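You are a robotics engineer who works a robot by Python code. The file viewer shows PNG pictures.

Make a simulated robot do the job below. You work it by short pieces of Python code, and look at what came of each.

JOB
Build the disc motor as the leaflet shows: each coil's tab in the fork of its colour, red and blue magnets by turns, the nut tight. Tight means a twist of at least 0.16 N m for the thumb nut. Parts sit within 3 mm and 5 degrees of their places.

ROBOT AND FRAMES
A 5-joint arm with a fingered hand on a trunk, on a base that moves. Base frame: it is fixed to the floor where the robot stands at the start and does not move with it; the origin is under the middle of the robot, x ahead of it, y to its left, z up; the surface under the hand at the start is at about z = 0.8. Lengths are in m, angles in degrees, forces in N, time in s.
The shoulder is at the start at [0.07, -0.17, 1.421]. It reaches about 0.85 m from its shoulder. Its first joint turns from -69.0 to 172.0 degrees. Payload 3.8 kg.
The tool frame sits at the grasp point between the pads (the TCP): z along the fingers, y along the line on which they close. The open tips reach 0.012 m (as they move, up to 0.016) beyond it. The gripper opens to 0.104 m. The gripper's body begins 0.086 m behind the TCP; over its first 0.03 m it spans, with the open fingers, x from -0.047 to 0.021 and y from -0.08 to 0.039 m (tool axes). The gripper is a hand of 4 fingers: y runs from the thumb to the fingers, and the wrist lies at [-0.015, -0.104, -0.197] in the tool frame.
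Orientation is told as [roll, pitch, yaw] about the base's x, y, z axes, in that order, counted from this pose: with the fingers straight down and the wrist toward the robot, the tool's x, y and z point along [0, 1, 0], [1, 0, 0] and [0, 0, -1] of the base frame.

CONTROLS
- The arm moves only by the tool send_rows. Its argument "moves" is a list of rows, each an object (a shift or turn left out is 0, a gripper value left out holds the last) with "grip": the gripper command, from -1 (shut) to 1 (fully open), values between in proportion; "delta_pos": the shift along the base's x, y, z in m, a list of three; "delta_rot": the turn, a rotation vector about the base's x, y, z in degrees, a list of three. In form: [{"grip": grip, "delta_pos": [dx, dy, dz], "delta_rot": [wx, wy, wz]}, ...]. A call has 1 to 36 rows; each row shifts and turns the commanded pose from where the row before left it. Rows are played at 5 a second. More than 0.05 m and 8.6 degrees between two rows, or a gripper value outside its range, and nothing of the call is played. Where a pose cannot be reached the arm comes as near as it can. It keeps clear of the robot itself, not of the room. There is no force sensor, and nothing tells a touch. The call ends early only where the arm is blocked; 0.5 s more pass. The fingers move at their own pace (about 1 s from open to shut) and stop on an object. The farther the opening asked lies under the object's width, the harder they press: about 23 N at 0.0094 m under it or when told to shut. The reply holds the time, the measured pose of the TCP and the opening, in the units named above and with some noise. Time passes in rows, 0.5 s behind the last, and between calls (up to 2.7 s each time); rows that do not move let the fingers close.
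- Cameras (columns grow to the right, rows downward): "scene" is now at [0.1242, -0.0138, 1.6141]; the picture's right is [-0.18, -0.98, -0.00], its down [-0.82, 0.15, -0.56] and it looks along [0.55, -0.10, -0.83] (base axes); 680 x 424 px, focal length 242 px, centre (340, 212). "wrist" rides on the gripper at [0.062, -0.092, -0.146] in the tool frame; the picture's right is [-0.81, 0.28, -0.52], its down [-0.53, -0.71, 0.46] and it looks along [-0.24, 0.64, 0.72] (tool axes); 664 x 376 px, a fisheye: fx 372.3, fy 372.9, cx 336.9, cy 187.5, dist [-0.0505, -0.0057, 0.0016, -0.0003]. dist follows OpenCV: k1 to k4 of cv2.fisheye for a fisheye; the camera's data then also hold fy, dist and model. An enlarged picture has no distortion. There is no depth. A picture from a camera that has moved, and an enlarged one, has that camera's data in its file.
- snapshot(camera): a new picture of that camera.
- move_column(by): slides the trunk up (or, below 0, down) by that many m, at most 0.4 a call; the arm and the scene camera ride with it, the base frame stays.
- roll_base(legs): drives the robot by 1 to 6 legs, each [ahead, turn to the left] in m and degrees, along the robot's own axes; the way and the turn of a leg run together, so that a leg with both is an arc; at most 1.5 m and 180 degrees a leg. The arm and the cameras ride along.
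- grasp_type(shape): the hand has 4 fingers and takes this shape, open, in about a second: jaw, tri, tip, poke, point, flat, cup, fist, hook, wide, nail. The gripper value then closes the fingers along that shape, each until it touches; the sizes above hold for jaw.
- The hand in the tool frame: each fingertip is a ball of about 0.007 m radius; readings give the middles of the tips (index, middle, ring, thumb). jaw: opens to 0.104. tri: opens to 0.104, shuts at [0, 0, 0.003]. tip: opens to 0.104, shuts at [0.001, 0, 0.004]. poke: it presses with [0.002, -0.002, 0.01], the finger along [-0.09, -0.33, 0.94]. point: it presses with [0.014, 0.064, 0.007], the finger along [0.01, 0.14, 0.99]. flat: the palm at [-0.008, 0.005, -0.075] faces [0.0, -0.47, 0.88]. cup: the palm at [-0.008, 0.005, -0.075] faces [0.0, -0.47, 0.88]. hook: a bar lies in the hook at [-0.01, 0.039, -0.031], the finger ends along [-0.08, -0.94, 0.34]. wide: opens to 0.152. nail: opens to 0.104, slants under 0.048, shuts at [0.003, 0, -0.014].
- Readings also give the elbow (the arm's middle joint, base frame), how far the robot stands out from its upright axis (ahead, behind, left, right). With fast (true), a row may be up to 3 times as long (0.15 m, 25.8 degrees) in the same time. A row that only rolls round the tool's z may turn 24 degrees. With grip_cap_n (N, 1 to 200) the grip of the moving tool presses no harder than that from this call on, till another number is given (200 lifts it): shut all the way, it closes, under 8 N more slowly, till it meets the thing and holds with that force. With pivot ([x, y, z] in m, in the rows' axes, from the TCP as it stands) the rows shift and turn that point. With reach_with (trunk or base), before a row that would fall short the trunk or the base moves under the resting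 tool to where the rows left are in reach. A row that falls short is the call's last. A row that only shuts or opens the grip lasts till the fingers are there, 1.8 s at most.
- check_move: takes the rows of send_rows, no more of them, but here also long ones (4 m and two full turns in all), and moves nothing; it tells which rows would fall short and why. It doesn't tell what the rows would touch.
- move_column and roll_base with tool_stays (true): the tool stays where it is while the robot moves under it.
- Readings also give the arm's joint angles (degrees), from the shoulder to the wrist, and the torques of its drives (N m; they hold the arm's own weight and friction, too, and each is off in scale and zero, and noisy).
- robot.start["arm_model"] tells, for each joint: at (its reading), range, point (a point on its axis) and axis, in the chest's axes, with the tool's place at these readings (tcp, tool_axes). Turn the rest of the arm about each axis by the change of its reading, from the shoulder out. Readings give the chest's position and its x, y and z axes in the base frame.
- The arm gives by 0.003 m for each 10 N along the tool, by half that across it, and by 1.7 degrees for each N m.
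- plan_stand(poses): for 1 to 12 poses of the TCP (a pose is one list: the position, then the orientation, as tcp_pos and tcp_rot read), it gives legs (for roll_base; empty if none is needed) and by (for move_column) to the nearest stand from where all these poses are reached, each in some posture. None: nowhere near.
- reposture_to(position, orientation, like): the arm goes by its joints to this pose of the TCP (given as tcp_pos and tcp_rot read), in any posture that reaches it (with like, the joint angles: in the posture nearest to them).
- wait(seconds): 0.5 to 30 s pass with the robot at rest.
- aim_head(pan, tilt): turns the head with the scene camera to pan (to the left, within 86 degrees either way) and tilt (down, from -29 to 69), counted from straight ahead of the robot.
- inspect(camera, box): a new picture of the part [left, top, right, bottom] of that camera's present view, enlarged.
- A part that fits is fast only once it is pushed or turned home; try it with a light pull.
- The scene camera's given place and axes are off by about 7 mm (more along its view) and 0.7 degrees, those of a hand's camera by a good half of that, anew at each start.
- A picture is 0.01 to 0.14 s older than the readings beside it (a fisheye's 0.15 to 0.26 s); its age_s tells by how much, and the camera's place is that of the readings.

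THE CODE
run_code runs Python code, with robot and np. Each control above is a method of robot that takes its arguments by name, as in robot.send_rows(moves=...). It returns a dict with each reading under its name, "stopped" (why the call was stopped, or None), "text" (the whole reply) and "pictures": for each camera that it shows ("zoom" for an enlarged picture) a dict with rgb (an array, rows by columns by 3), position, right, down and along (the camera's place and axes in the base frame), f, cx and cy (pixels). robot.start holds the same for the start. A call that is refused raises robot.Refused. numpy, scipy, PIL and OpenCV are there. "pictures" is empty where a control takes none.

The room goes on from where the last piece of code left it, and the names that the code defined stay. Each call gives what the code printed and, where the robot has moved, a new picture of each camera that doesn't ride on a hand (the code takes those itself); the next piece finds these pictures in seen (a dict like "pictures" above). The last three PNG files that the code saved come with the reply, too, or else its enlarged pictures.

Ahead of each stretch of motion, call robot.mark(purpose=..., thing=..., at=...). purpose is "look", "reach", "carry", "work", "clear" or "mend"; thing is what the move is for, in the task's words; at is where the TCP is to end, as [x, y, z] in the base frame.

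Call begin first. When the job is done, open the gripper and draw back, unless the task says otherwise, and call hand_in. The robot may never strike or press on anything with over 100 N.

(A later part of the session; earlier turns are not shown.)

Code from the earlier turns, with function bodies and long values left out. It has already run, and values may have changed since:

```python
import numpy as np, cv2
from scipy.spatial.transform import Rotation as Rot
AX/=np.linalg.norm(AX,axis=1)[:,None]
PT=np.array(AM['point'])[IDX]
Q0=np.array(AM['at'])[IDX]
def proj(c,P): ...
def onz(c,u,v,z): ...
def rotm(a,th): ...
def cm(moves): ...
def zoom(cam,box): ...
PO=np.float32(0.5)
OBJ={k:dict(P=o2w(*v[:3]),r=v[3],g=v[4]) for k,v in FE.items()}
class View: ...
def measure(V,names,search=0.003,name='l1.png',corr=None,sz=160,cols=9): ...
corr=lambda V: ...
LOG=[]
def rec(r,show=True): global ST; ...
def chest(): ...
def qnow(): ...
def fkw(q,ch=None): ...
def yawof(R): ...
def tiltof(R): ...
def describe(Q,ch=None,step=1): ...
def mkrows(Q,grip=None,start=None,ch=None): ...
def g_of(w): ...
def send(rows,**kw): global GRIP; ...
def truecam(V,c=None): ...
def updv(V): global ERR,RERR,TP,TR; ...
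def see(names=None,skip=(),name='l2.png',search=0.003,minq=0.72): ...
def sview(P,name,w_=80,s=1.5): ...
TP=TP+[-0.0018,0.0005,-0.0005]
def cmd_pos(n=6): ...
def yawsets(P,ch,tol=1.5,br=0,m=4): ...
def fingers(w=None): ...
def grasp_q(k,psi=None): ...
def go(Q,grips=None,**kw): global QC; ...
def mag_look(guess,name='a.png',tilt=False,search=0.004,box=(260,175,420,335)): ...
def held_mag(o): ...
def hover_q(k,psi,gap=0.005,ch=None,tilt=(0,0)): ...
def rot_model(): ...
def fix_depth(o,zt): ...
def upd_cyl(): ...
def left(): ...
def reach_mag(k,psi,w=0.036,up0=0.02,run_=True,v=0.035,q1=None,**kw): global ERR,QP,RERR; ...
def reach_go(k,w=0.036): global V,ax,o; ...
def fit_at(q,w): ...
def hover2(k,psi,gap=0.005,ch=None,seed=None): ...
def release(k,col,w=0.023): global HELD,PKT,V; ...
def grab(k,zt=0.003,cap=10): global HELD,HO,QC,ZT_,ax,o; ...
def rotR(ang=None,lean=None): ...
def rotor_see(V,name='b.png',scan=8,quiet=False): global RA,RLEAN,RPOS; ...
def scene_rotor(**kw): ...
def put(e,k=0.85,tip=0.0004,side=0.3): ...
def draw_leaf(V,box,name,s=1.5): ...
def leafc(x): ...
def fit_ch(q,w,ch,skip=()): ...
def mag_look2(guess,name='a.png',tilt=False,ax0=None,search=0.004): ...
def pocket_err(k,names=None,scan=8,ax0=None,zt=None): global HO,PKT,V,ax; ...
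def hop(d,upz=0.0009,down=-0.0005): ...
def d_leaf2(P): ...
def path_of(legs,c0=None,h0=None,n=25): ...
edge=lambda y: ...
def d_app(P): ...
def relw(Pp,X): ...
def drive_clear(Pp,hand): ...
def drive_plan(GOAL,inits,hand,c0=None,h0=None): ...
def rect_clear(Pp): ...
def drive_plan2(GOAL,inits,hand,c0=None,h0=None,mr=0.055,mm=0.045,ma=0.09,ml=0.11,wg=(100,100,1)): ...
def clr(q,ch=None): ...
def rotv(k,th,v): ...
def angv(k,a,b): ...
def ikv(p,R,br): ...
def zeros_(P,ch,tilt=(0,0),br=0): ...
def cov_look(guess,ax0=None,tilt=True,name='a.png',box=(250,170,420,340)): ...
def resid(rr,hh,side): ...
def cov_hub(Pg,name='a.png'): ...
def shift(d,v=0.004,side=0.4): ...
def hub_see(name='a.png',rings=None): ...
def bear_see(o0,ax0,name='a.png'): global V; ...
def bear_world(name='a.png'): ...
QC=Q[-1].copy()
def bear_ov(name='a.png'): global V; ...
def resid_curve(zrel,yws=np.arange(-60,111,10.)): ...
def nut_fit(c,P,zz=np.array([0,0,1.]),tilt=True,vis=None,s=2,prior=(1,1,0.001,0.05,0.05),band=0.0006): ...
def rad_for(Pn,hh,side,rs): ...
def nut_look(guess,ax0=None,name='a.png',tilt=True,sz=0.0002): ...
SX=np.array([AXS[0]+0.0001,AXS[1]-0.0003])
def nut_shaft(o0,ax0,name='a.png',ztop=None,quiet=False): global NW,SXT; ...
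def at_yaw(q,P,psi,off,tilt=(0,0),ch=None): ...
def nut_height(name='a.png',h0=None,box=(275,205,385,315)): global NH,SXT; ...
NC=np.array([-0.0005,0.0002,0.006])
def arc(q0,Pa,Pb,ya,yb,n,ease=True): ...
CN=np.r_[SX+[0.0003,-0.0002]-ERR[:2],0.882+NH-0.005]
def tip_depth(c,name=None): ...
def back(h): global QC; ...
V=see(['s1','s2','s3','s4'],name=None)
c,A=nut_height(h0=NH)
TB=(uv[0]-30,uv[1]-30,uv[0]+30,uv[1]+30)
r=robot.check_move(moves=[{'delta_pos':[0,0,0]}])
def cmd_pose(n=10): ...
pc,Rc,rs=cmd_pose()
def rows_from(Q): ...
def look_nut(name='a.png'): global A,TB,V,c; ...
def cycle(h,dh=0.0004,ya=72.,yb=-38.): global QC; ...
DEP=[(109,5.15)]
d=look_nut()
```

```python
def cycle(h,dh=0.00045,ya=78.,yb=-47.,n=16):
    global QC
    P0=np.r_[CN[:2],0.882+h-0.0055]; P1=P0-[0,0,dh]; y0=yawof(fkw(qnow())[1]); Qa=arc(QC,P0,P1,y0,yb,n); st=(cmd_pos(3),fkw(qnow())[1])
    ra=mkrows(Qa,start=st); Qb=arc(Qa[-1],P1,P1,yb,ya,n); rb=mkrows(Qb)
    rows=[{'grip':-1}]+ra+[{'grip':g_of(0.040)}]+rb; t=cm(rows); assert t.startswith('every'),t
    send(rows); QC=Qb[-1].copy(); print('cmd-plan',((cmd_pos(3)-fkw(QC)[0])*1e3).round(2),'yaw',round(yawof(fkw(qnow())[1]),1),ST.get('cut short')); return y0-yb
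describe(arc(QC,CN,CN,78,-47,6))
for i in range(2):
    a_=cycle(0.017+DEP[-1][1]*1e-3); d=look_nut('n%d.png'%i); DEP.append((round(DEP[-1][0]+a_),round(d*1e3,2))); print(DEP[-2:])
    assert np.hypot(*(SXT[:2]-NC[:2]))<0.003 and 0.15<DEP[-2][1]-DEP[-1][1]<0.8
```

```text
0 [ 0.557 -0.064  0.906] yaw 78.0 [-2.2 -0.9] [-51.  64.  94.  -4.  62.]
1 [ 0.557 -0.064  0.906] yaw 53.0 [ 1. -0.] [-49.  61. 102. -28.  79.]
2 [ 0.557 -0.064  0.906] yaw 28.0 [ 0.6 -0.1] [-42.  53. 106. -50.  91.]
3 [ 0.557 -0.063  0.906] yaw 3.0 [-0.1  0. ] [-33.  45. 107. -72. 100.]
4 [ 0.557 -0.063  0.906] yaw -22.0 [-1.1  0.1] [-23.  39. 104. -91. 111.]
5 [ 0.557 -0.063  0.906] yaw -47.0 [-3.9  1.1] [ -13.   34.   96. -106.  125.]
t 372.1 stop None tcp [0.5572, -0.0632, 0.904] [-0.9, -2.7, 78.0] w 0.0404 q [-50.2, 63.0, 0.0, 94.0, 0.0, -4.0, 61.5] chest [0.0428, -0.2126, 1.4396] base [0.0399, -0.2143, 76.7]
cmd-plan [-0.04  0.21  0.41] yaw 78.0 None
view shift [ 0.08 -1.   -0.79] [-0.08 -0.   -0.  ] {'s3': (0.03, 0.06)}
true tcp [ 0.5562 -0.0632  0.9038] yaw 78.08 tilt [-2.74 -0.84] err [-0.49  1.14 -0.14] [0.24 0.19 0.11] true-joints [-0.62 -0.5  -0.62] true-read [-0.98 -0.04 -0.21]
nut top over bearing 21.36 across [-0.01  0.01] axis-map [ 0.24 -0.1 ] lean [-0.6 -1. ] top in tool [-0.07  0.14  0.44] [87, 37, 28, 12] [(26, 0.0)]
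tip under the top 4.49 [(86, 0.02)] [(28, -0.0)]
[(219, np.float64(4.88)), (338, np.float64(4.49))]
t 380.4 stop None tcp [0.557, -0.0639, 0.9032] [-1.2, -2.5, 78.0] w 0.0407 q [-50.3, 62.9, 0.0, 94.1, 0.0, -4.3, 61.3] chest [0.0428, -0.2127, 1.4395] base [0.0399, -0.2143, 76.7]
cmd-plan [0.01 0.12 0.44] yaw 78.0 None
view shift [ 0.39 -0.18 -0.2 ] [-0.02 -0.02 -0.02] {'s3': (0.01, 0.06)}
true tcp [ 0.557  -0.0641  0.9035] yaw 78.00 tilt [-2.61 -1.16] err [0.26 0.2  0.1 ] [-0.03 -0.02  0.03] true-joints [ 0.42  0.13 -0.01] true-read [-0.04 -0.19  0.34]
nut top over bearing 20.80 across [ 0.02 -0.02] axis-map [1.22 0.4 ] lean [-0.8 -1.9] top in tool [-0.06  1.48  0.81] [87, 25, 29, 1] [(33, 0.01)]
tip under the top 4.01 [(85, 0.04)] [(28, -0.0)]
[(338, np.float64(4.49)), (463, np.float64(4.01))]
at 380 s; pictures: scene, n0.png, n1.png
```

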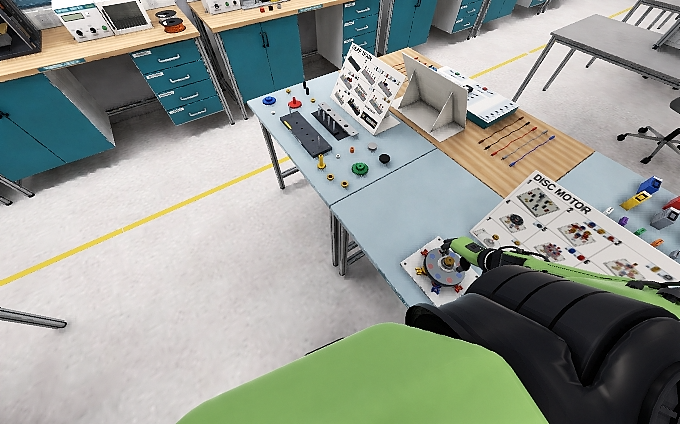

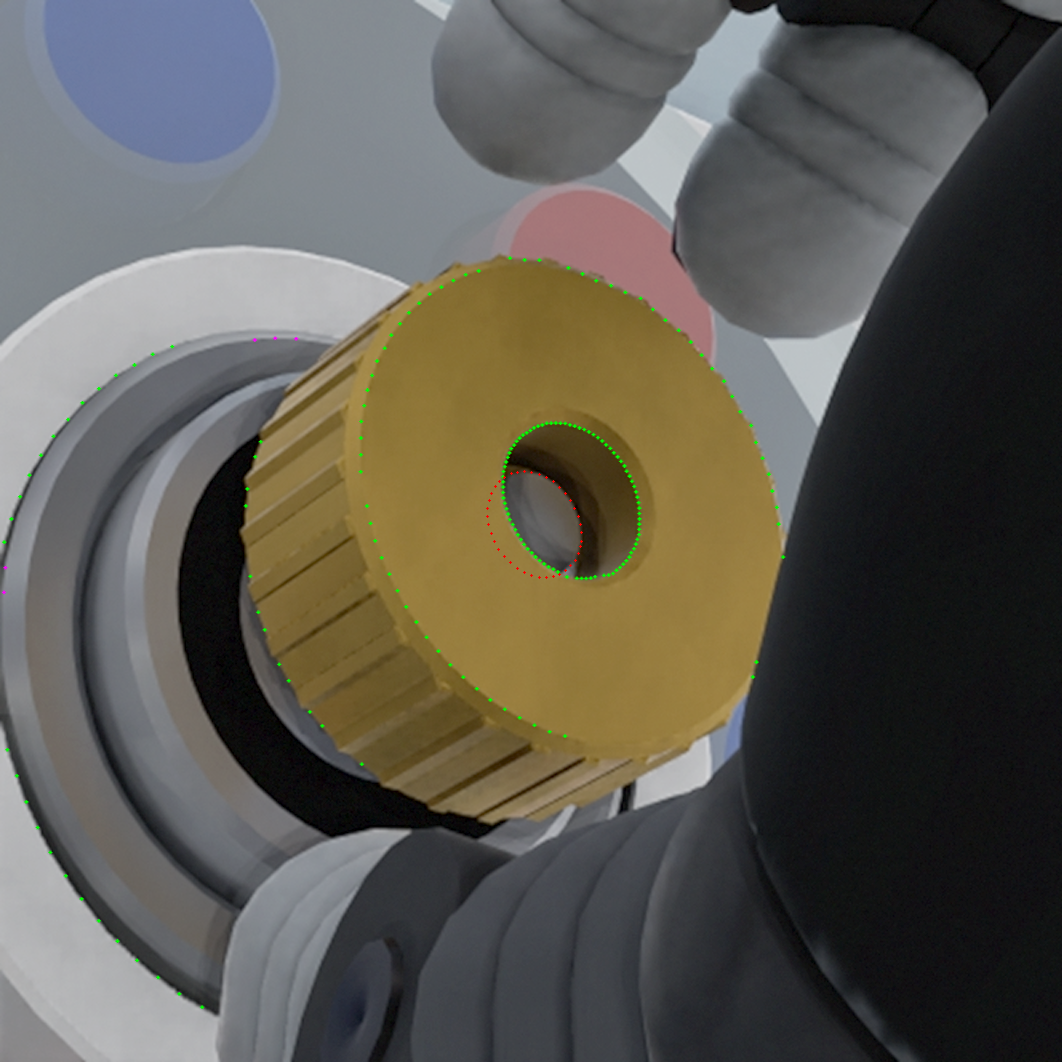

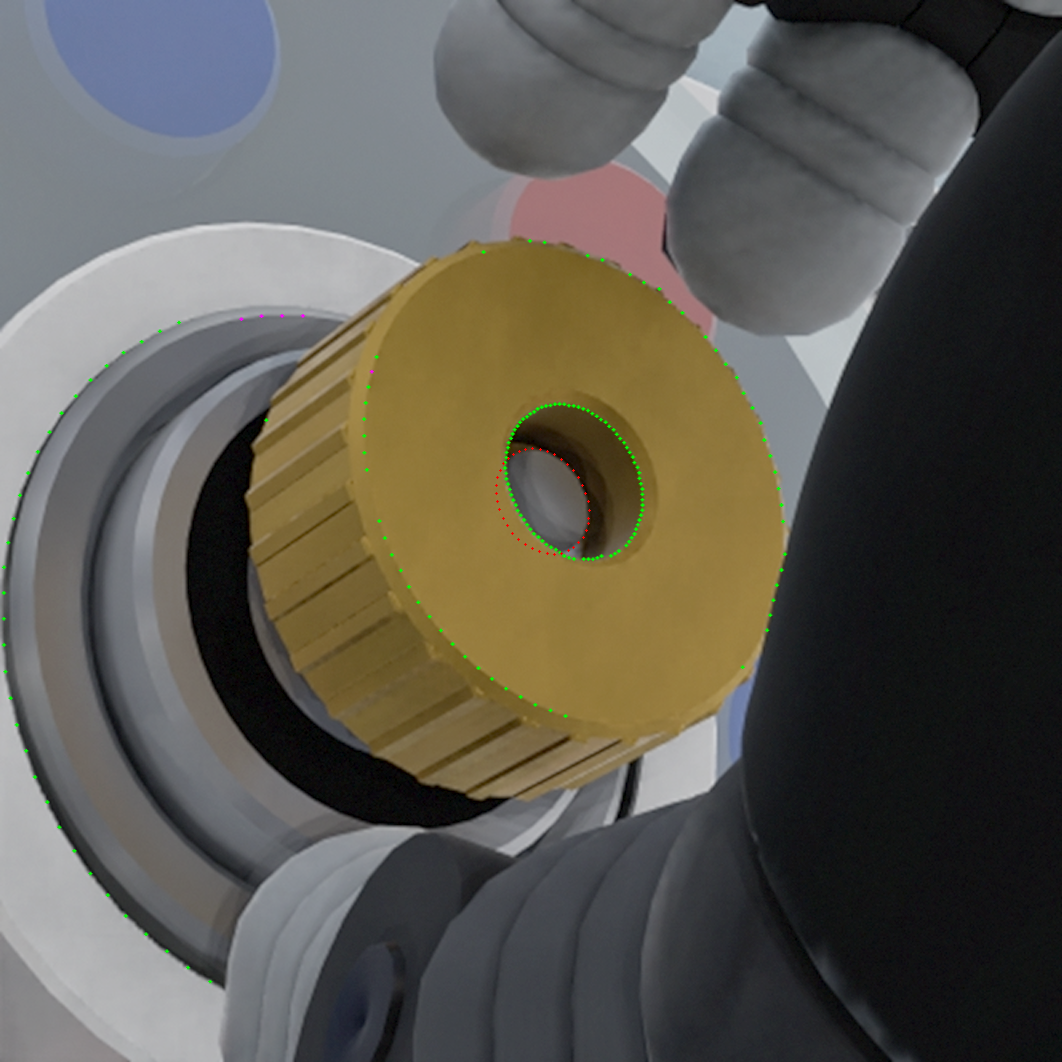

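```python
def strokes(n,lim=0.9):
    for i in range(n):
        dp=DEP[-1][1]
        if dp<lim: print('near the seat'); break
        a_=cycle(0.017+dp*1e-3,ya=78-1.1*(4.4-dp),yb=-47-1.0*(4.4-dp)); d=look_nut('n%d.png'%(i%2)); DEP.append((round(DEP[-1][0]+a_),round(float(d)*1e3,2))); print('>>',DEP[-2:])
        if not (np.hypot(*(SXT[:2]-NC[:2]))<0.003 and 0.27<DEP[-2][1]-DEP[-1][1]<0.7): print('check'); break
strokes(4)
```

```text
t 389.1 stop None tcp [0.5572, -0.0644, 0.9035] [-1.2, -2.2, 77.4] w 0.0422 q [-50.4, 63.2, 0.0, 94.4, 0.0, -4.9, 61.9] chest [0.0429, -0.2127, 1.4396] base [0.0399, -0.2143, 76.7]
cmd-plan [0.13 0.06 0.41] yaw 77.6 None
view shift [0.99 0.24 0.14] [ 0.02 -0.06 -0.04] {'s3': (0.02, 0.06)}
true tcp [ 0.5579 -0.0641  0.903 ] yaw 77.43 tilt [-2.34 -1.06] err [ 1.16  0.11 -0.1 ] [-0.26  0.09 -0.12] true-joints [ 0.87 -0.33 -1.44] true-read [ 0.7   0.28 -0.51]
nut top over bearing 20.50 across [ 0.01 -0.01] axis-map [0.9  0.31] lean [-0.4 -1. ] top in tool [1.19 1.17 0.52] [87, 36, 31, 14] [(26, -0.0)]
tip under the top 3.63 [(86, 0.03)] [(28, -0.0)]
>> [(463, np.float64(4.01)), (588, 3.63)]
t 398.3 stop None tcp [0.5564, -0.0634, 0.9029] [-0.9, -2.8, 76.8] w 0.0398 q [-49.9, 62.5, 0.0, 94.2, 0.0, -5.0, 61.9] chest [0.0427, -0.2126, 1.4396] base [0.0399, -0.2143, 76.7]
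cmd-plan [ 0.15 -0.    0.34] yaw 76.9 None
view shift [-0.45 -0.9  -0.75] [-0.08  0.03  0.02] {'s3': (0.03, 0.06)}
true tcp [ 0.5563 -0.0631  0.9024] yaw 76.89 tilt [-2.6  -0.81] err [-0.26  1.09 -0.37] [ 0.07  0.26 -0.23] true-joints [-0.37 -0.52 -0.92] true-read [-0.05  0.33 -0.52]
nut top over bearing 20.20 across [-0.01  0.01] axis-map [ 0.42 -0.06] lean [-0.5 -0.7] top in tool [-0.16  0.05  0.18] [87, 36, 23, 12] [(33, 0.0)]
tip under the top 3.22 [(86, 0.03)] [(28, -0.0)]
>> [(588, 3.63), (713, 3.22)]
t 406.5 stop None tcp [0.5573, -0.0649, 0.9026] [-0.9, -2.6, 76.9] w 0.0393 q [-50.0, 62.3, 0.0, 94.3, 0.0, -5.2, 61.6] chest [0.043, -0.2126, 1.4395] base [0.0399, -0.2143, 76.7]
cmd-plan [-0.17  0.03  0.71] yaw 76.9 None
no features
true tcp [ 0.5548 -0.0637  0.9029] yaw 76.90 tilt [-2.52 -0.88] err [-2.02  0.51  0.87] [-0.01  0.15  0.23] true-joints [-1.06  0.41  0.83] true-read [-2.49  1.21  0.26]
nut top over bearing 19.53 across [ 0. -0.] axis-map [0.34 0.84] lean [-1.5 -2.6] top in tool [-1.23  1.79  1.43] [86, 24, 24, 0] [(32, -0.01)]
tip under the top 2.69 [(87, 0.08)] [(28, -0.0)]
>> [(713, 3.22), (838, 2.69)]
t 415.0 stop None tcp [0.5581, -0.0635, 0.9007] [-1.1, -2.5, 76.2] w 0.0398 q [-49.8, 62.3, 0.0, 94.3, 0.0, -5.9, 62.1] chest [0.0428, -0.2126, 1.4396] base [0.0399, -0.2143, 76.7]
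cmd-plan [-0.05  0.13  0.23] yaw 76.1 None
view shift [-0.29 -0.32 -0.31] [-0.03  0.02  0.01] {'s3': (0.01, 0.07)}
true tcp [ 0.5581 -0.0638  0.9019] yaw 76.05 tilt [-2.55 -1.01] err [1.54 0.42 0.05] [ 0.07 -0.06 -0.04] true-joints [ 0.15 -0.14 -0.28] true-read [ 0.04 -0.29  1.25]
nut top over bearing 19.43 across [ 0. -0.] axis-map [2.19 0.72] lean [-1.1 -1.5] top in tool [0.22 1.47 0.58] [86, 29, 30, 1] [(32, -0.01)]
tip under the top 2.33 [(85, 0.05)] [(28, -0.0)]
>> [(838, 2.69), (964, 2.33)]
at 415 s; pictures: scene, n0.png, n1.png
```

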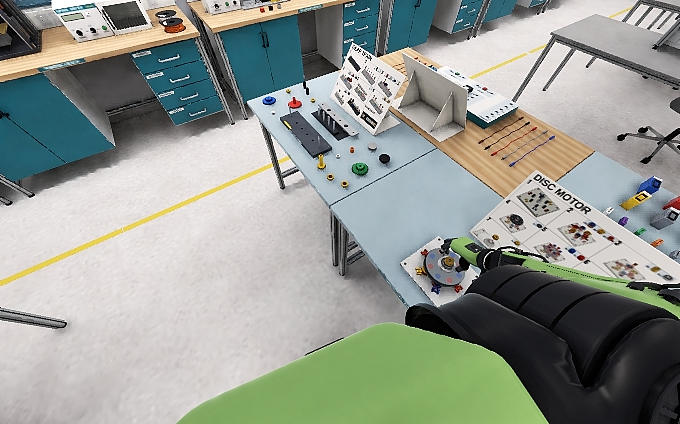

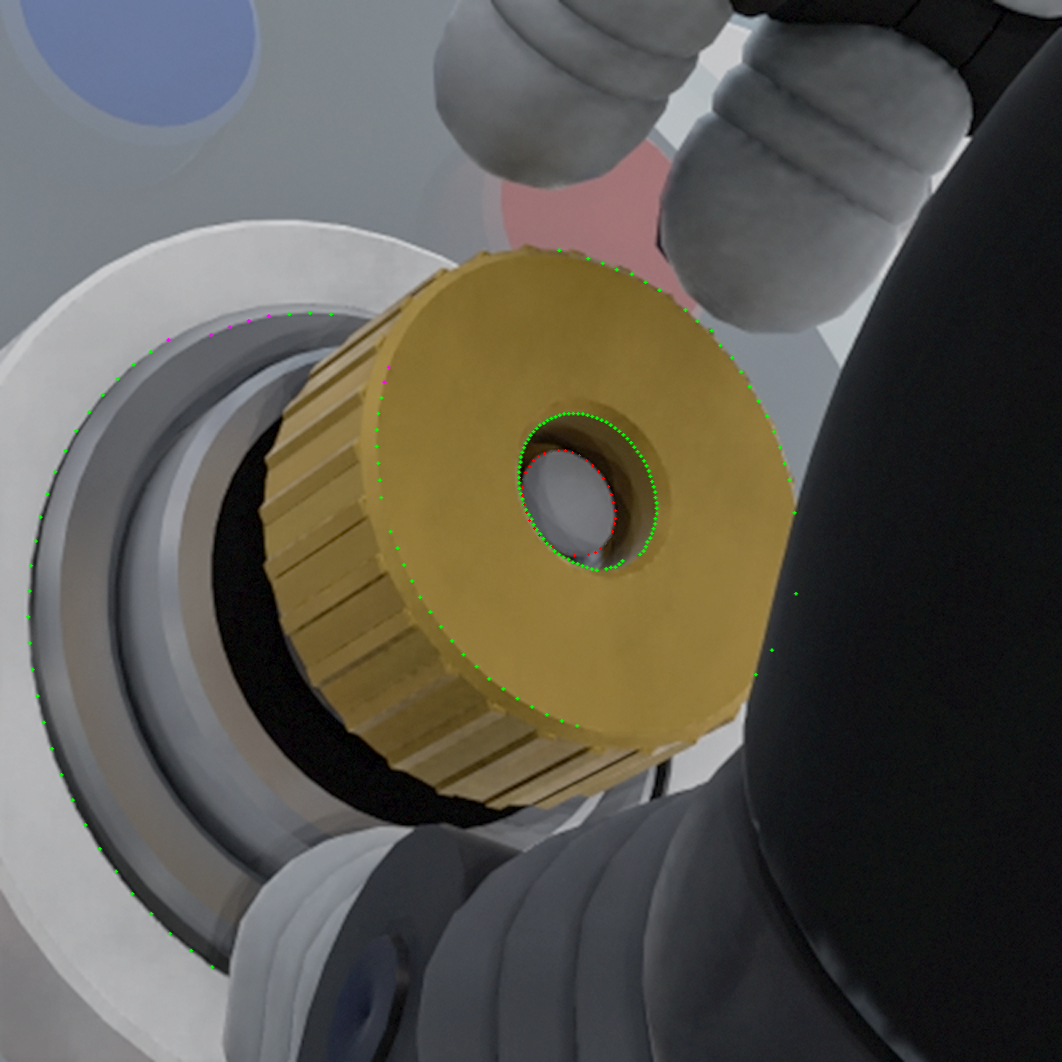

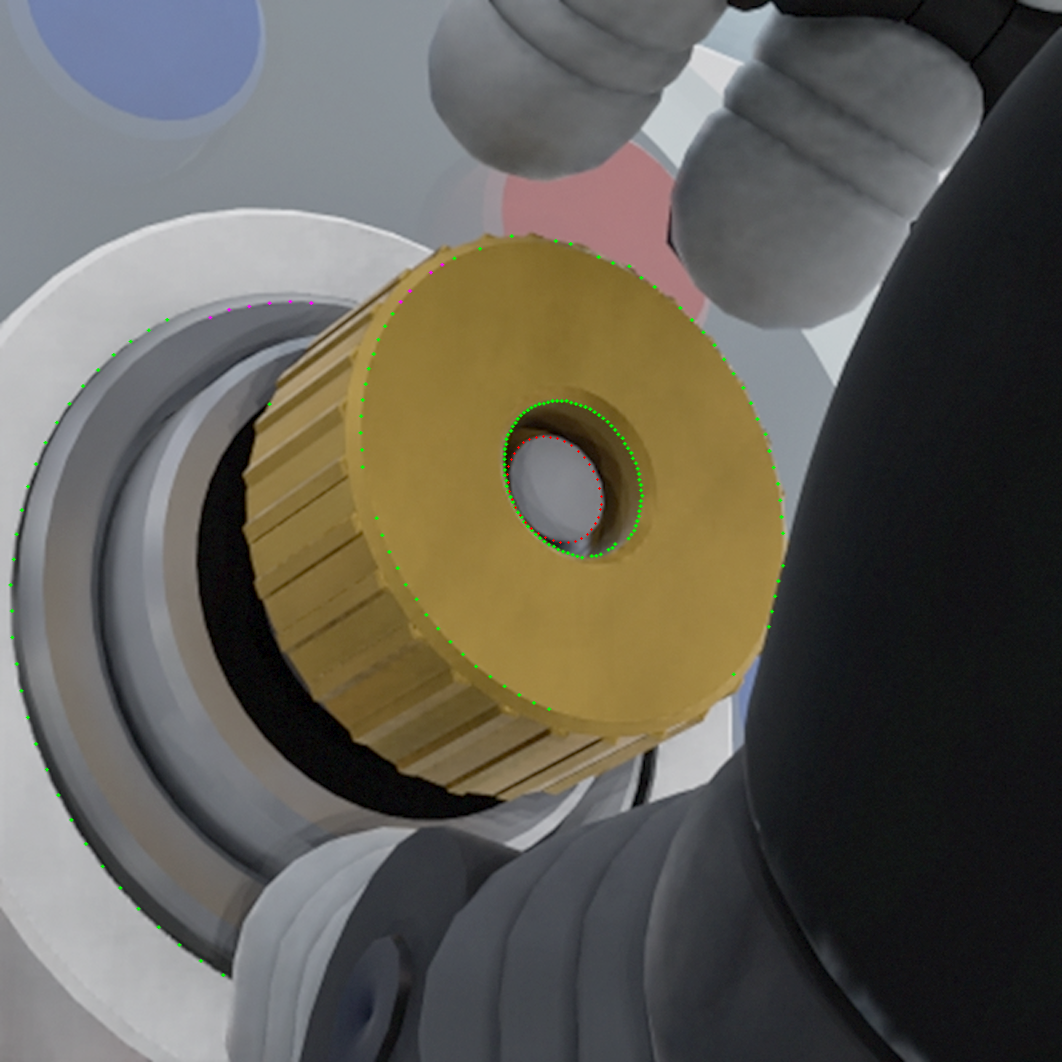

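```python
def plate_check(name='a.png'):
    VS=View('scene'); measure(VS,['s1','s2','s3','s4'],0.004,name,corr); c=corr(VS); out={}
    for k,v in VS.obs.items():
        uv=proj(VS.base,v[0])[0]; P=onz(c,uv[0],uv[1],v[0][2]); print(k,((P-OBJ[k]['P'])*1e3).round(1),round(v[1]*1e3,1),round(v[2],2)); out[k]=P
    return out
PL1=plate_check(); z=sview(np.r_[SX,0.85],'b.png',w_=110,s=1.5)
```

```text
s1 [-0.7 -1.   0. ] 2.4 1.0
s2 [-0.6 -1.   0. ] 2.4 1.0
s3 [-0.5 -0.9  0. ] 2.4 1.0
at 415 s; pictures: a.png, b.png
```

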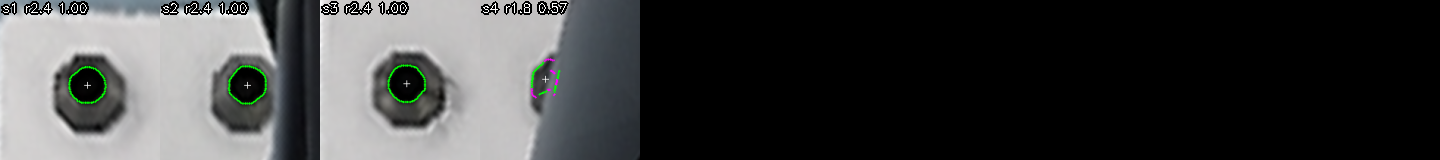

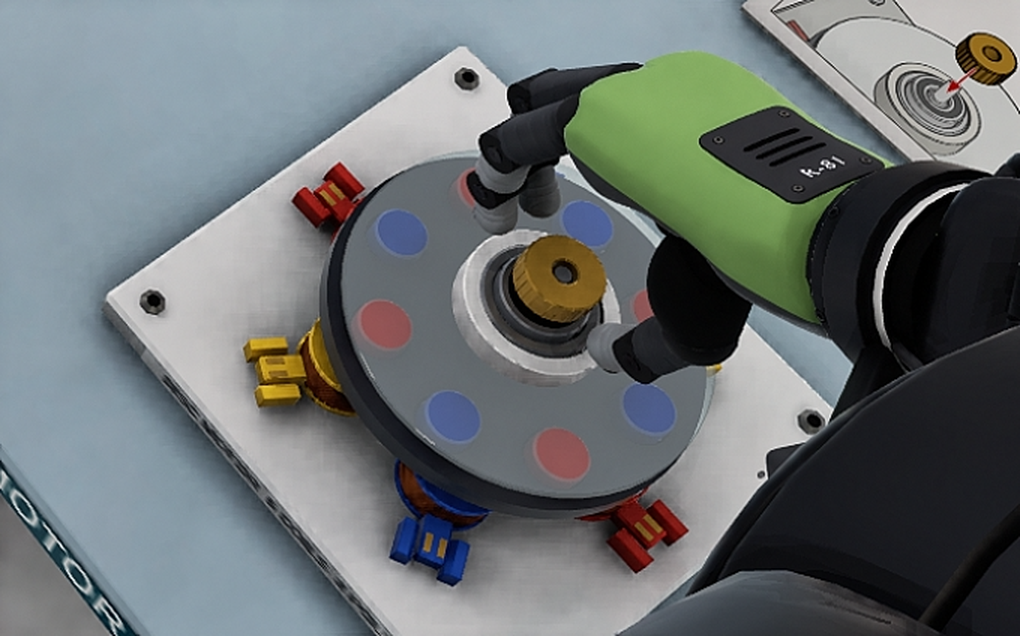

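```python
strokes(4,lim=1.0)
```

```text
t 423.4 stop None tcp [0.5568, -0.065, 0.9008] [-0.9, -2.3, 75.7] w 0.0398 q [-49.8, 62.1, 0.0, 94.5, 0.0, -6.1, 62.4] chest [0.0427, -0.2124, 1.4396] base [0.0399, -0.2143, 76.7]
cmd-plan [ 0.08 -0.2   0.44] yaw 75.7 None
view shift [ 0.12 -0.3  -0.28] [-0.03 -0.01 -0.01] {'s3': (0.01, 0.06)}
true tcp [ 0.5556 -0.0638  0.9008] yaw 75.67 tilt [-2.46 -0.82] err [-1.1   0.26 -0.59] [ 0.02  0.14 -0.02] true-joints [-0.58 -0.35 -1.11] true-read [-1.22  1.17  0.01]
nut top over bearing 18.68 across [-0.07  0.07] axis-map [-0.    0.05] lean [-0.6 -1.1] top in tool [-0.2   1.03  0.18] [83, 37, 27, 9] [(32, -0.0)]
tip under the top 1.97 [(85, 0.01)] [(28, 0.0)]
>> [(964, 2.33), (1089, 1.97)]
t 432.1 stop None tcp [0.5572, -0.0637, 0.9009] [-0.9, -2.5, 75.6] w 0.0388 q [-49.7, 62.0, 0.0, 94.3, 0.0, -5.9, 62.4] chest [0.0428, -0.2126, 1.4396] base [0.0399, -0.2143, 76.7]
cmd-plan [-0.05  0.16  0.36] yaw 75.6 None
view shift [1.11 0.45 0.31] [ 0.04 -0.06 -0.04] {'s3': (0.03, 0.08)}
true tcp [ 0.5572 -0.0633  0.9012] yaw 75.56 tilt [-2.61 -0.82] err [0.45 1.03 0.18] [0.18 0.04 0.26] true-joints [ 0.45  0.28 -0.45] true-read [0.01 0.4  0.26]
nut top over bearing 18.25 across [-0.08  0.08] axis-map [1.55 1.02] lean [-0.9 -1.3] top in tool [0.01 1.4  0.97] [76, 36, 27, 17] [(31, -0.0)]
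tip under the top 1.48 [(85, 0.04)] [(28, -0.0)]
>> [(1089, 1.97), (1214, 1.48)]
t 440.6 stop None tcp [0.5574, -0.0641, 0.9011] [-1.0, -2.5, 74.8] w 0.0401 q [-49.6, 61.8, 0.0, 94.6, 0.0, -6.9, 62.9] chest [0.0428, -0.2126, 1.4396] base [0.0399, -0.2143, 76.7]
cmd-plan [ 0.03 -0.01  0.48] yaw 74.7 None
view shift [ 1.07 -0.39 -0.33] [-0.03 -0.06 -0.04] {'s3': (0.03, 0.07)}
true tcp [ 0.5574 -0.0636  0.9013] yaw 74.72 tilt [-2.41 -0.85] err [0.64 0.54 0.77] [-0.    0.03 -0.05] true-joints [0.6  0.16 0.23] true-read [-0.04  0.48  0.2 ]
nut top over bearing 18.09 across [-0.02  0.02] axis-map [1.56 0.54] lean [-0.9 -1.5] top in tool [0.06 1.17 1.25] [87, 37, 27, 3] [(32, -0.0)]
tip under the top 1.11 [(83, 0.01)] [(28, 0.0)]
>> [(1214, 1.48), (1340, 1.11)]
t 449.4 stop None tcp [0.5569, -0.0643, 0.9011] [-0.9, -2.1, 73.9] w 0.0403 q [-49.6, 61.8, 0.0, 95.1, 0.0, -8.0, 63.4] chest [0.0426, -0.2126, 1.4396] base [0.0399, -0.2143, 76.7]
cmd-plan [0.23 0.01 0.44] yaw 74.0 None
view shift [ 0.03 -0.54 -0.45] [-0.05 -0.   -0.  ] {'s3': (0.02, 0.07)}
true tcp [ 0.5558 -0.064   0.9004] yaw 73.98 tilt [-2.16 -0.89] err [-0.81  0.15  0.22] [-0.22  0.03 -0.39] true-joints [-0.43 -0.47 -0.9 ] true-read [-1.14  0.27 -0.69]
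nut top over bearing 18.05 across [-0.04  0.05] axis-map [ 0.22 -0.27] lean [-0.7 -1.1] top in tool [-0.27  0.91  0.39] [87, 36, 23, 11] [(31, 0.0)]
tip under the top 1.13 [(82, -0.01)] [(28, 0.0)]
>> [(1340, 1.11), (1465, 1.13)]
check
at 449 s; pictures: scene, n0.png, n1.png
```

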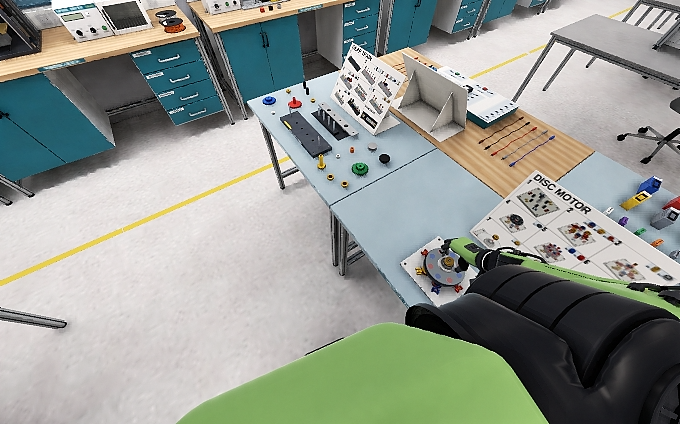

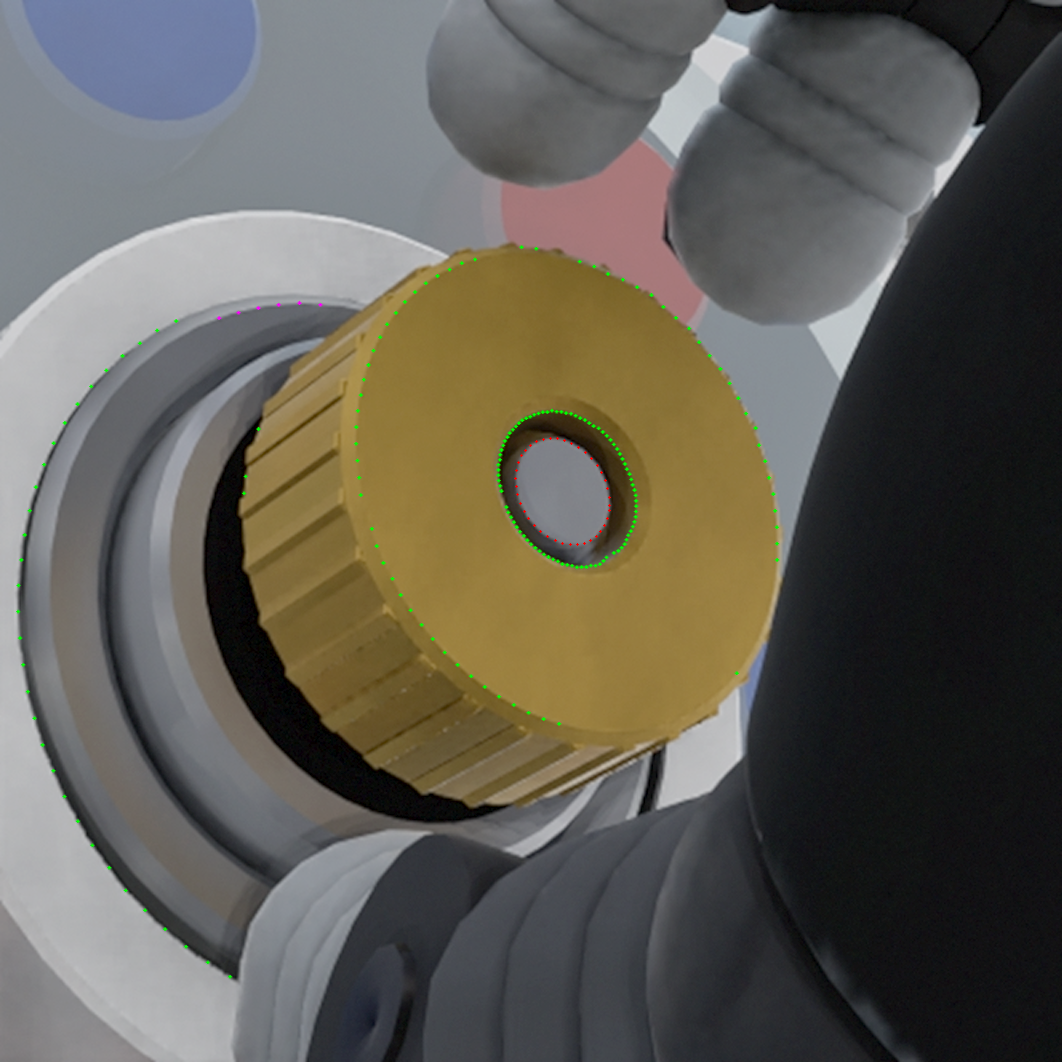

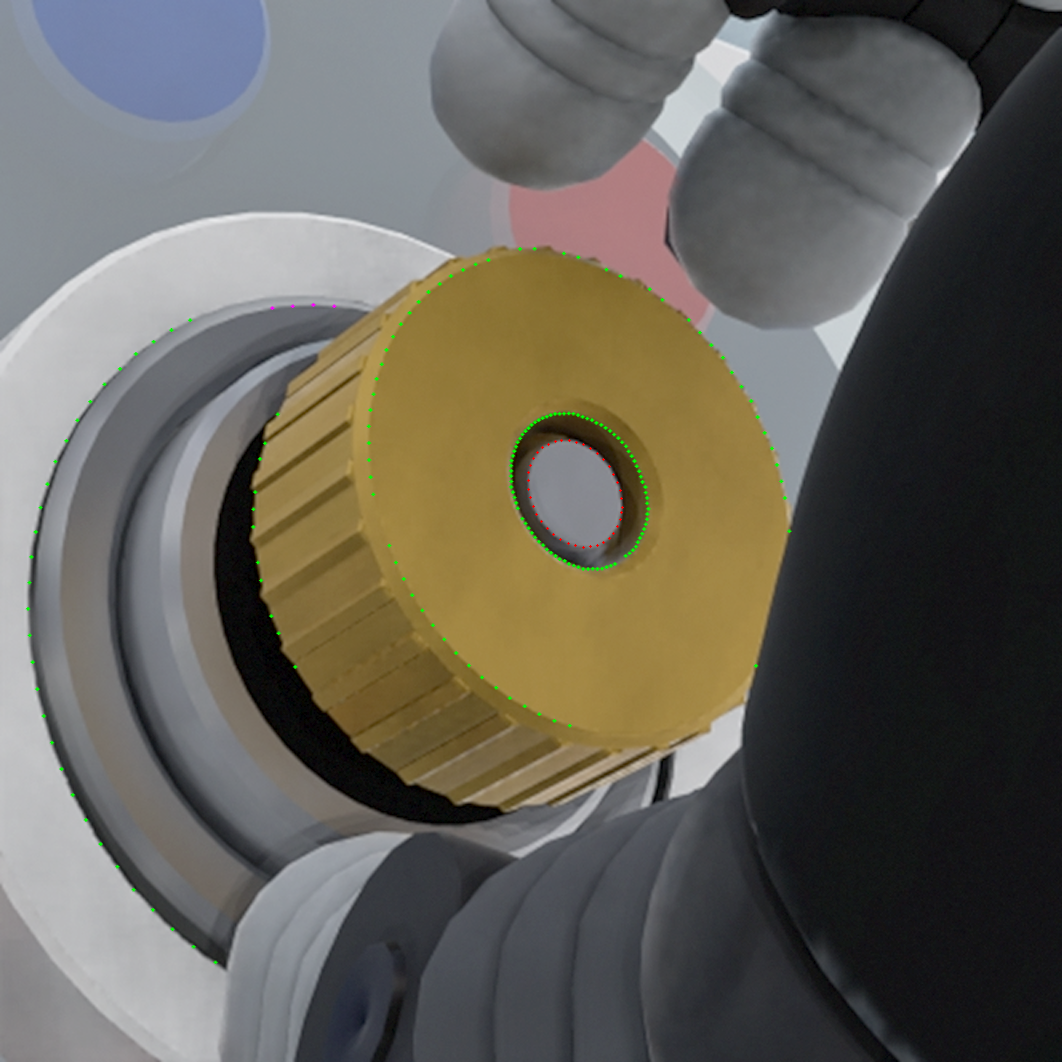

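```python
def rib_phase(show=True):
    z=zoom('wrist',(275,205,385,315)); c=truecam(V,z); Pt=TP+TR@SXT; v=c['position']-Pt; a0=np.degrees(np.arctan2(v[1],v[0])); Aa=np.radians(np.arange(a0-50,a0+30,0.25)); g=z['rgb'].astype(np.float32).sum(2); S=[]
    for h in np.arange(0.003,0.009,0.0005):
        uv=proj(c,Pt+np.stack([0.014*np.cos(Aa),0.014*np.sin(Aa),-h+0*Aa],1))-PO; S.append(cv2.remap(g,uv[None,:,0].astype(np.float32),uv[None,:,1].astype(np.float32),cv2.INTER_LINEAR)[0])
    S=np.mean(S,0); from scipy.ndimage import gaussian_filter1d as gf; E=np.abs(S-gf(S,8)); E=(E-E.mean())*np.hanning(len(E)); out={}
    for n in range(20,40): out[n]=(E*np.exp(1j*n*Aa)).sum()
    nb=max(out,key=lambda n:abs(out[n]))
    if show: print('ribs',nb,{n:(round(abs(out[n])),round(np.degrees(np.angle(out[n]))/n,2)) for n in (nb-2,nb-1,nb,nb+1,nb+2) if n in out})
    return out
RB0=rib_phase(); print([l['joint torques'][-1] for l in LOG[-12:]])
robot.mark(purpose='work',thing='thumb nut',at=[float(SX[0]),float(SX[1]),0.900])
P0=np.r_[CN[:2],0.882+0.018-0.0058]; y0=yawof(fkw(qnow())[1]); Qa=arc(QC,P0,P0,y0,y0-48,9); ra=mkrows(Qa,start=(cmd_pos(3),fkw(qnow())[1]))
send([{'grip':-1}]+ra,grip_cap_n=200); QC=Qa[-1].copy(); print(ST['joint torques'],ST['fingertips'],yawof(fkw(qnow())[1]),y0-48)
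look_nut('a.png'); RB1=rib_phase()
```

```text
ribs 29 {27: (818, np.float64(4.67)), 28: (859, np.float64(-1.24)), 29: (863, np.float64(5.69)), 30: (828, np.float64(0.16)), 31: (758, np.float64(-5.03))}
[-0.01, -0.01, -0.03, -0.02, -0.02, -0.05, -0.09, -0.03, -0.08, -0.09, -0.02, -0.02]
t 452.2 stop None tcp [0.5587, -0.0655, 0.9009] [0.0, 0.8, 26.3] w 0.0141 q [-40.9, 51.6, 0.0, 105.5, 0.0, -51.2, 90.1] chest [0.0426, -0.214, 1.4398] base [0.0399, -0.2144, 76.7]
[2.31, 6.96, -0.6, 3.85, 0.1, 0.29, 0.19] [[0.0106, 0.0137, 0.0036], [-0.0085, 0.0132, 0.0022], [-0.0252, -0.0047, -0.0656], [-0.0084, -0.017, 0.0018]] 26.24198344044558 25.965884925447583
no features
true tcp [ 0.558  -0.0642  0.8991] yaw 26.34 tilt [0.66 0.08] err [ 0.96  0.68 -1.27] [ 0.11 -0.    0.4 ] true-joints [ 0.32  0.75 -1.66] true-read [-0.73  1.28 -1.82]
nut top over bearing 17.63 across [0.03 0.2 ] axis-map [ 0.11 -0.69] lean [-0.5 -0. ] top in tool [ 1.43 -1.24 -0.54] [82, 32, 29, 16] [(44, -0.01)]
tip under the top 1.18 [(70, 0.02)] [(28, 0.0)]
ribs 28 {26: (733, np.float64(-2.79)), 27: (786, np.float64(3.33)), 28: (788, np.float64(-3.8)), 29: (741, np.float64(2.04)), 30: (656, np.float64(-4.42))}
at 452 s; pictures: scene, a.png
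```

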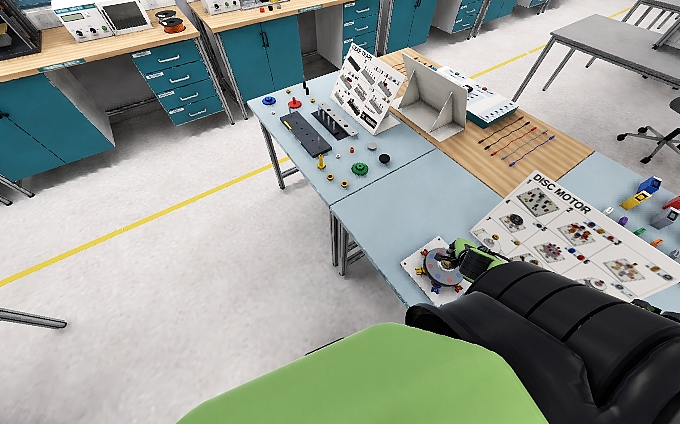

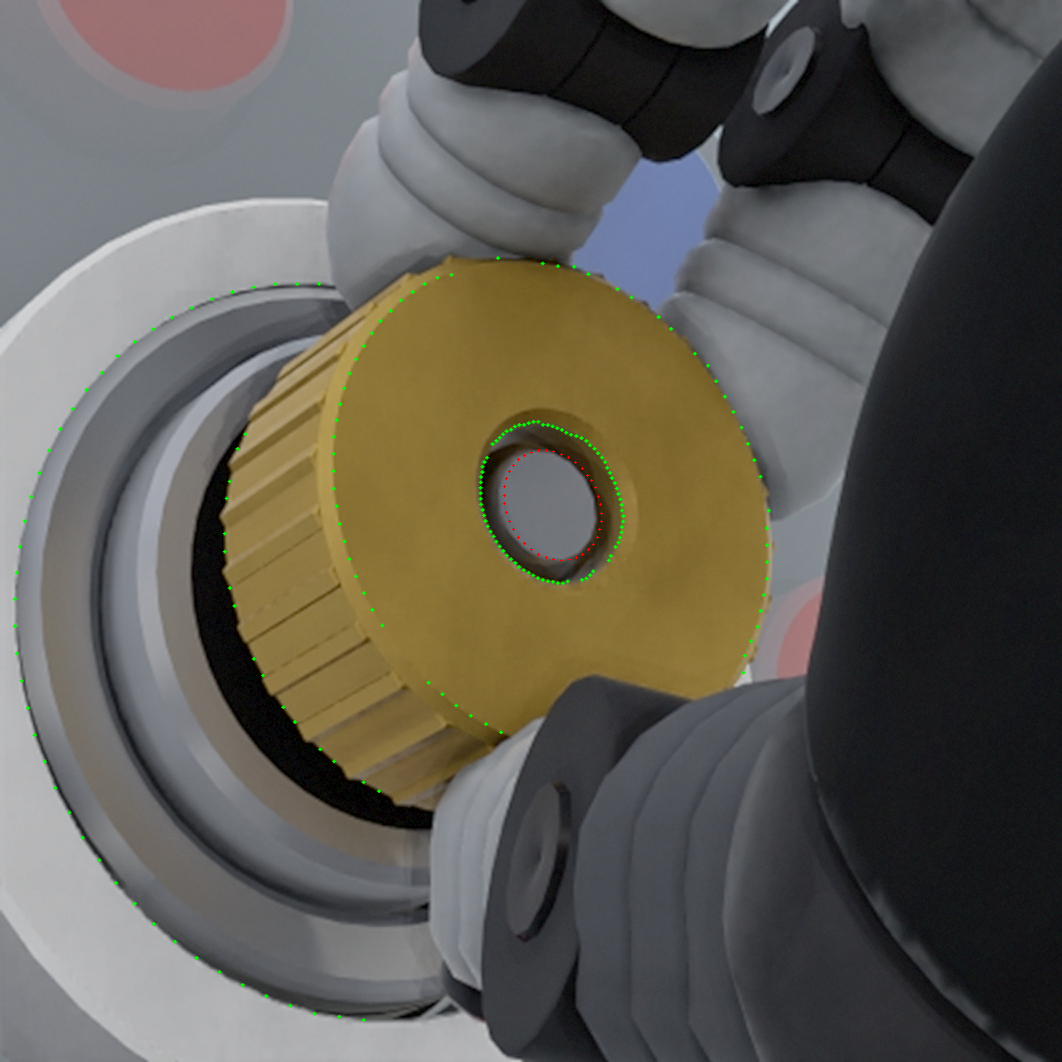

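```python
r=robot.snapshot(camera='wrist'); print([k for k in r]); print(r['text'])
def tq(n=6):
    out=[]
    for i in range(n):
        r=robot.snapshot(camera='wrist')
        if 'joint torques' in r: out.append(r['joint torques']+[r['clock']])
    return np.array(out)
T1=tq(); print(T1)
```

```text
['stopped', 'text', 'taken', 'pictures']
taken
[]
at 452 s; pictures: none, as the robot has not moved
```

```python
TW=[ST['joint torques']]
for i in range(3): rec(robot.wait(seconds=0.5),show=False); TW.append(ST['joint torques']); print(ST['clock'],ST['joint torques'],ST['tcp_pos'],ST['tcp_rot'],ST['fingertips'][3],ST['gripper_width'])
TW=np.array(TW); print(TW.mean(0).round(2),TW.std(0).round(2))
# gravity model of the free arm, fitted on earlier readings
def feats(q):
    Rr=np.eye(3); t=np.zeros(3); ax=[];pt=[];Rs=[];ts=[]
    for i in range(5):
        ax.append(Rr@AX[i]); pt.append(Rr@PT[i]+t); Ri=rotm(AX[i],np.radians(q[i]-Q0[i])); t=Rr@(PT[i]-Ri@PT[i])+t; Rr=Rr@Ri; Rs.append(Rr); ts.append(t)
    return np.array(ax),np.array(pt),Rs,ts
G=np.array([0,0,1.]); IDX=[0,1,3,5,6]
def reg(q,j):
    ax,pt,Rs,ts=feats(q); F=[1.0]
    for i in range(j,5):
        F+=[np.cross(Rs[i][:,k],G)@ax[j] for k in range(3)]+[np.cross(pt[i]-pt[j],G)@ax[j]]
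    return np.array(F)
L_=[l for l in LOG if l['clock']<450]; Qs_=np.array([np.array(l['joint angles'])[IDX] for l in L_]); Ts_=np.array([np.array(l['joint torques'])[IDX] for l in L_]); BASE=[];SD=[]
for j in range(5):
    Af=np.array([reg(q,j) for q in Qs_]); w_=np.linalg.lstsq(Af,Ts_[:,j],rcond=1e-6)[0]; BASE.append(reg(qnow(),j)@w_); SD.append((Af@w_-Ts_[:,j]).std())
BASE=np.array(BASE); SD=np.array(SD); dT=TW.mean(0)[IDX]-BASE; print('free',BASE.round(2),'scatter',SD.round(2),'extra',dT.round(2))
ax_,pt_,_,_=feats(qnow()); C=chest(); pn=C[1].T@(np.r_[SX,0.894]-C[0]); J=np.array([np.r_[np.cross(ax_[j],pn-pt_[j]),ax_[j]] for j in range(5)])
S0=np.diag(np.array([8,8,8,0.1,0.1,1.0])**2); N_=np.diag(SD**2); K=S0@J.T@np.linalg.inv(J@S0@J.T+N_); w_=K@dT; cov=S0-K@J@S0; print('wrench on the nut',w_.round(2),'+-',np.sqrt(np.diag(cov)).round(2))
```

```text
452.7 [5.24, 7.38, -0.61, 7.59, 0.11, 2.54, 0.43] [0.5609, -0.0691, 0.8995] [-0.6, 0.8, 25.8] [-0.0029, -0.0154, 0.0023] 0.0137
453.2 [6.37, 6.74, -0.69, 8.83, 0.11, 3.72, 0.42] [0.5616, -0.0702, 0.8994] [-0.7, 0.7, 25.6] [-0.0023, -0.0158, 0.0019] 0.0125
453.7 [6.69, 7.15, -0.66, 8.57, 0.1, 3.63, 0.53] [0.5615, -0.0707, 0.8994] [-0.7, 0.7, 25.6] [-0.0012, -0.0165, 0.0017] 0.0125
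[ 5.15  7.06 -0.64  7.21  0.11  2.54  0.39] [1.73 0.24 0.04 1.99 0.   1.38 0.12]
free [ 0.8   7.45  2.62  0.04 -0.06] scatter [0.62 0.59 0.41 0.16 0.03] extra [ 4.35 -0.4   4.59  2.51  0.46]
wrench on the nut [ 8.42  7.12 -0.46  0.01 -0.01 -0.02] +- [1.28 1.01 2.34 0.1  0.1  0.07]
at 454 s; pictures: scene
```

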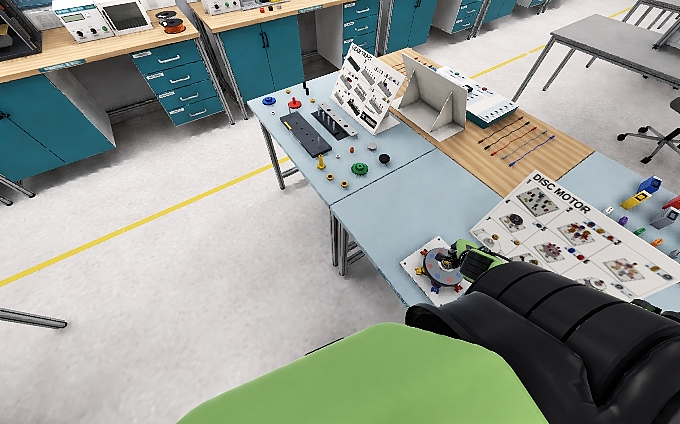

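```python
print(ST['fingertips'])
for nm,Tq,l in (('first',TW[0],LOG[-4]),('second',TW[1],LOG[-3]),('last',TW[2:].mean(0),LOG[-1])):
    dT=Tq[IDX]-BASE; w_=K@dT; Rt=fkw(qnow())[1]; print(nm,dT.round(2),'force in tool',(Rt.T@C[1]@w_[:3]).round(1),'moments',w_[3:].round(2),'misfit',(J@w_-dT).round(2))
print(J.round(3))
V=see(['s1','s2','s3','s4'],name=None); print(TR.T@(np.r_[SX,0.9]-TP)); look_nut('a.png'); RB2=rib_phase()
```

```text
[[0.0121, 0.0154, 0.0049], [-0.0094, 0.0026, -0.0019], [-0.0248, -0.0033, -0.0662], [-0.0012, -0.0165, 0.0017]]
first [ 1.51 -0.49  1.23  0.25  0.25] force in tool [ 2.  -0.8 -1.8] moments [-0.02  0.02 -0.22] misfit [-0.57  0.44 -0.11  0.09  0.  ]
second [ 4.44 -0.07  4.97  2.5   0.49] force in tool [10.9 -0.8 -1.7] moments [ 0.01 -0.01 -0.05] misfit [ 0.23 -0.17  0.02 -0.05 -0.  ]
last [ 5.73 -0.51  6.08  3.64  0.54] force in tool [15.6  0.2  2.4] moments [ 0.02 -0.03  0.09] misfit [ 0.49 -0.34  0.12 -0.11 -0.  ]
[[ 0.545  0.     0.194  0.    -1.     0.   ]
 [ 0.194 -0.282  0.222 -0.752  0.     0.659]
 [ 0.244  0.374  0.177  0.518 -0.618  0.591]
 [ 0.164  0.153  0.016  0.518 -0.618  0.591]
 [ 0.044  0.01   0.014  0.361 -0.469 -0.806]]
view shift [ 0.56 -1.14 -0.6 ] [-0.1   0.06 -0.21] {'s1': (0.11, 0.05), 's3': (0.07, 0.08)}
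true tcp [ 0.5612 -0.0712  0.899 ] yaw 25.38 tilt [ 0.74 -0.75] err [ 2.5  -5.78 -0.41] [-0.74 -0.32 -0.57] true-joints [-0.58 -0.4  -0.2 ] true-read [-0.32 -0.46 -0.45]
[ 0.00953675 -0.00110415 -0.00115888]
view shift [ 0.56 -1.15 -0.6 ] [-0.1   0.06 -0.21] {'s1': (0.11, 0.05), 's3': (0.07, 0.08)}
true tcp [ 0.5612 -0.0712  0.899 ] yaw 25.38 tilt [ 0.74 -0.75] err [ 2.5  -5.78 -0.4 ] [-0.74 -0.32 -0.57] true-joints [-0.58 -0.41 -0.19] true-read [-0.32 -0.47 -0.44]
nut top over bearing 17.84 across [0.02 0.22] axis-map [ 0.   -0.03] lean [-1.1  0.8] top in tool [ 9.7 -1.  -1. ] [87, 34, 26, 6] [(22, 0.02)]
tip under the top 1.15 [(77, 0.04)] [(28, -0.01)]
ribs 28 {26: (703, np.float64(0.58)), 27: (763, np.float64(6.59)), 28: (767, np.float64(-0.63)), 29: (715, np.float64(5.11)), 30: (616, np.float64(-1.43))}
at 454 s; pictures: a.png
```

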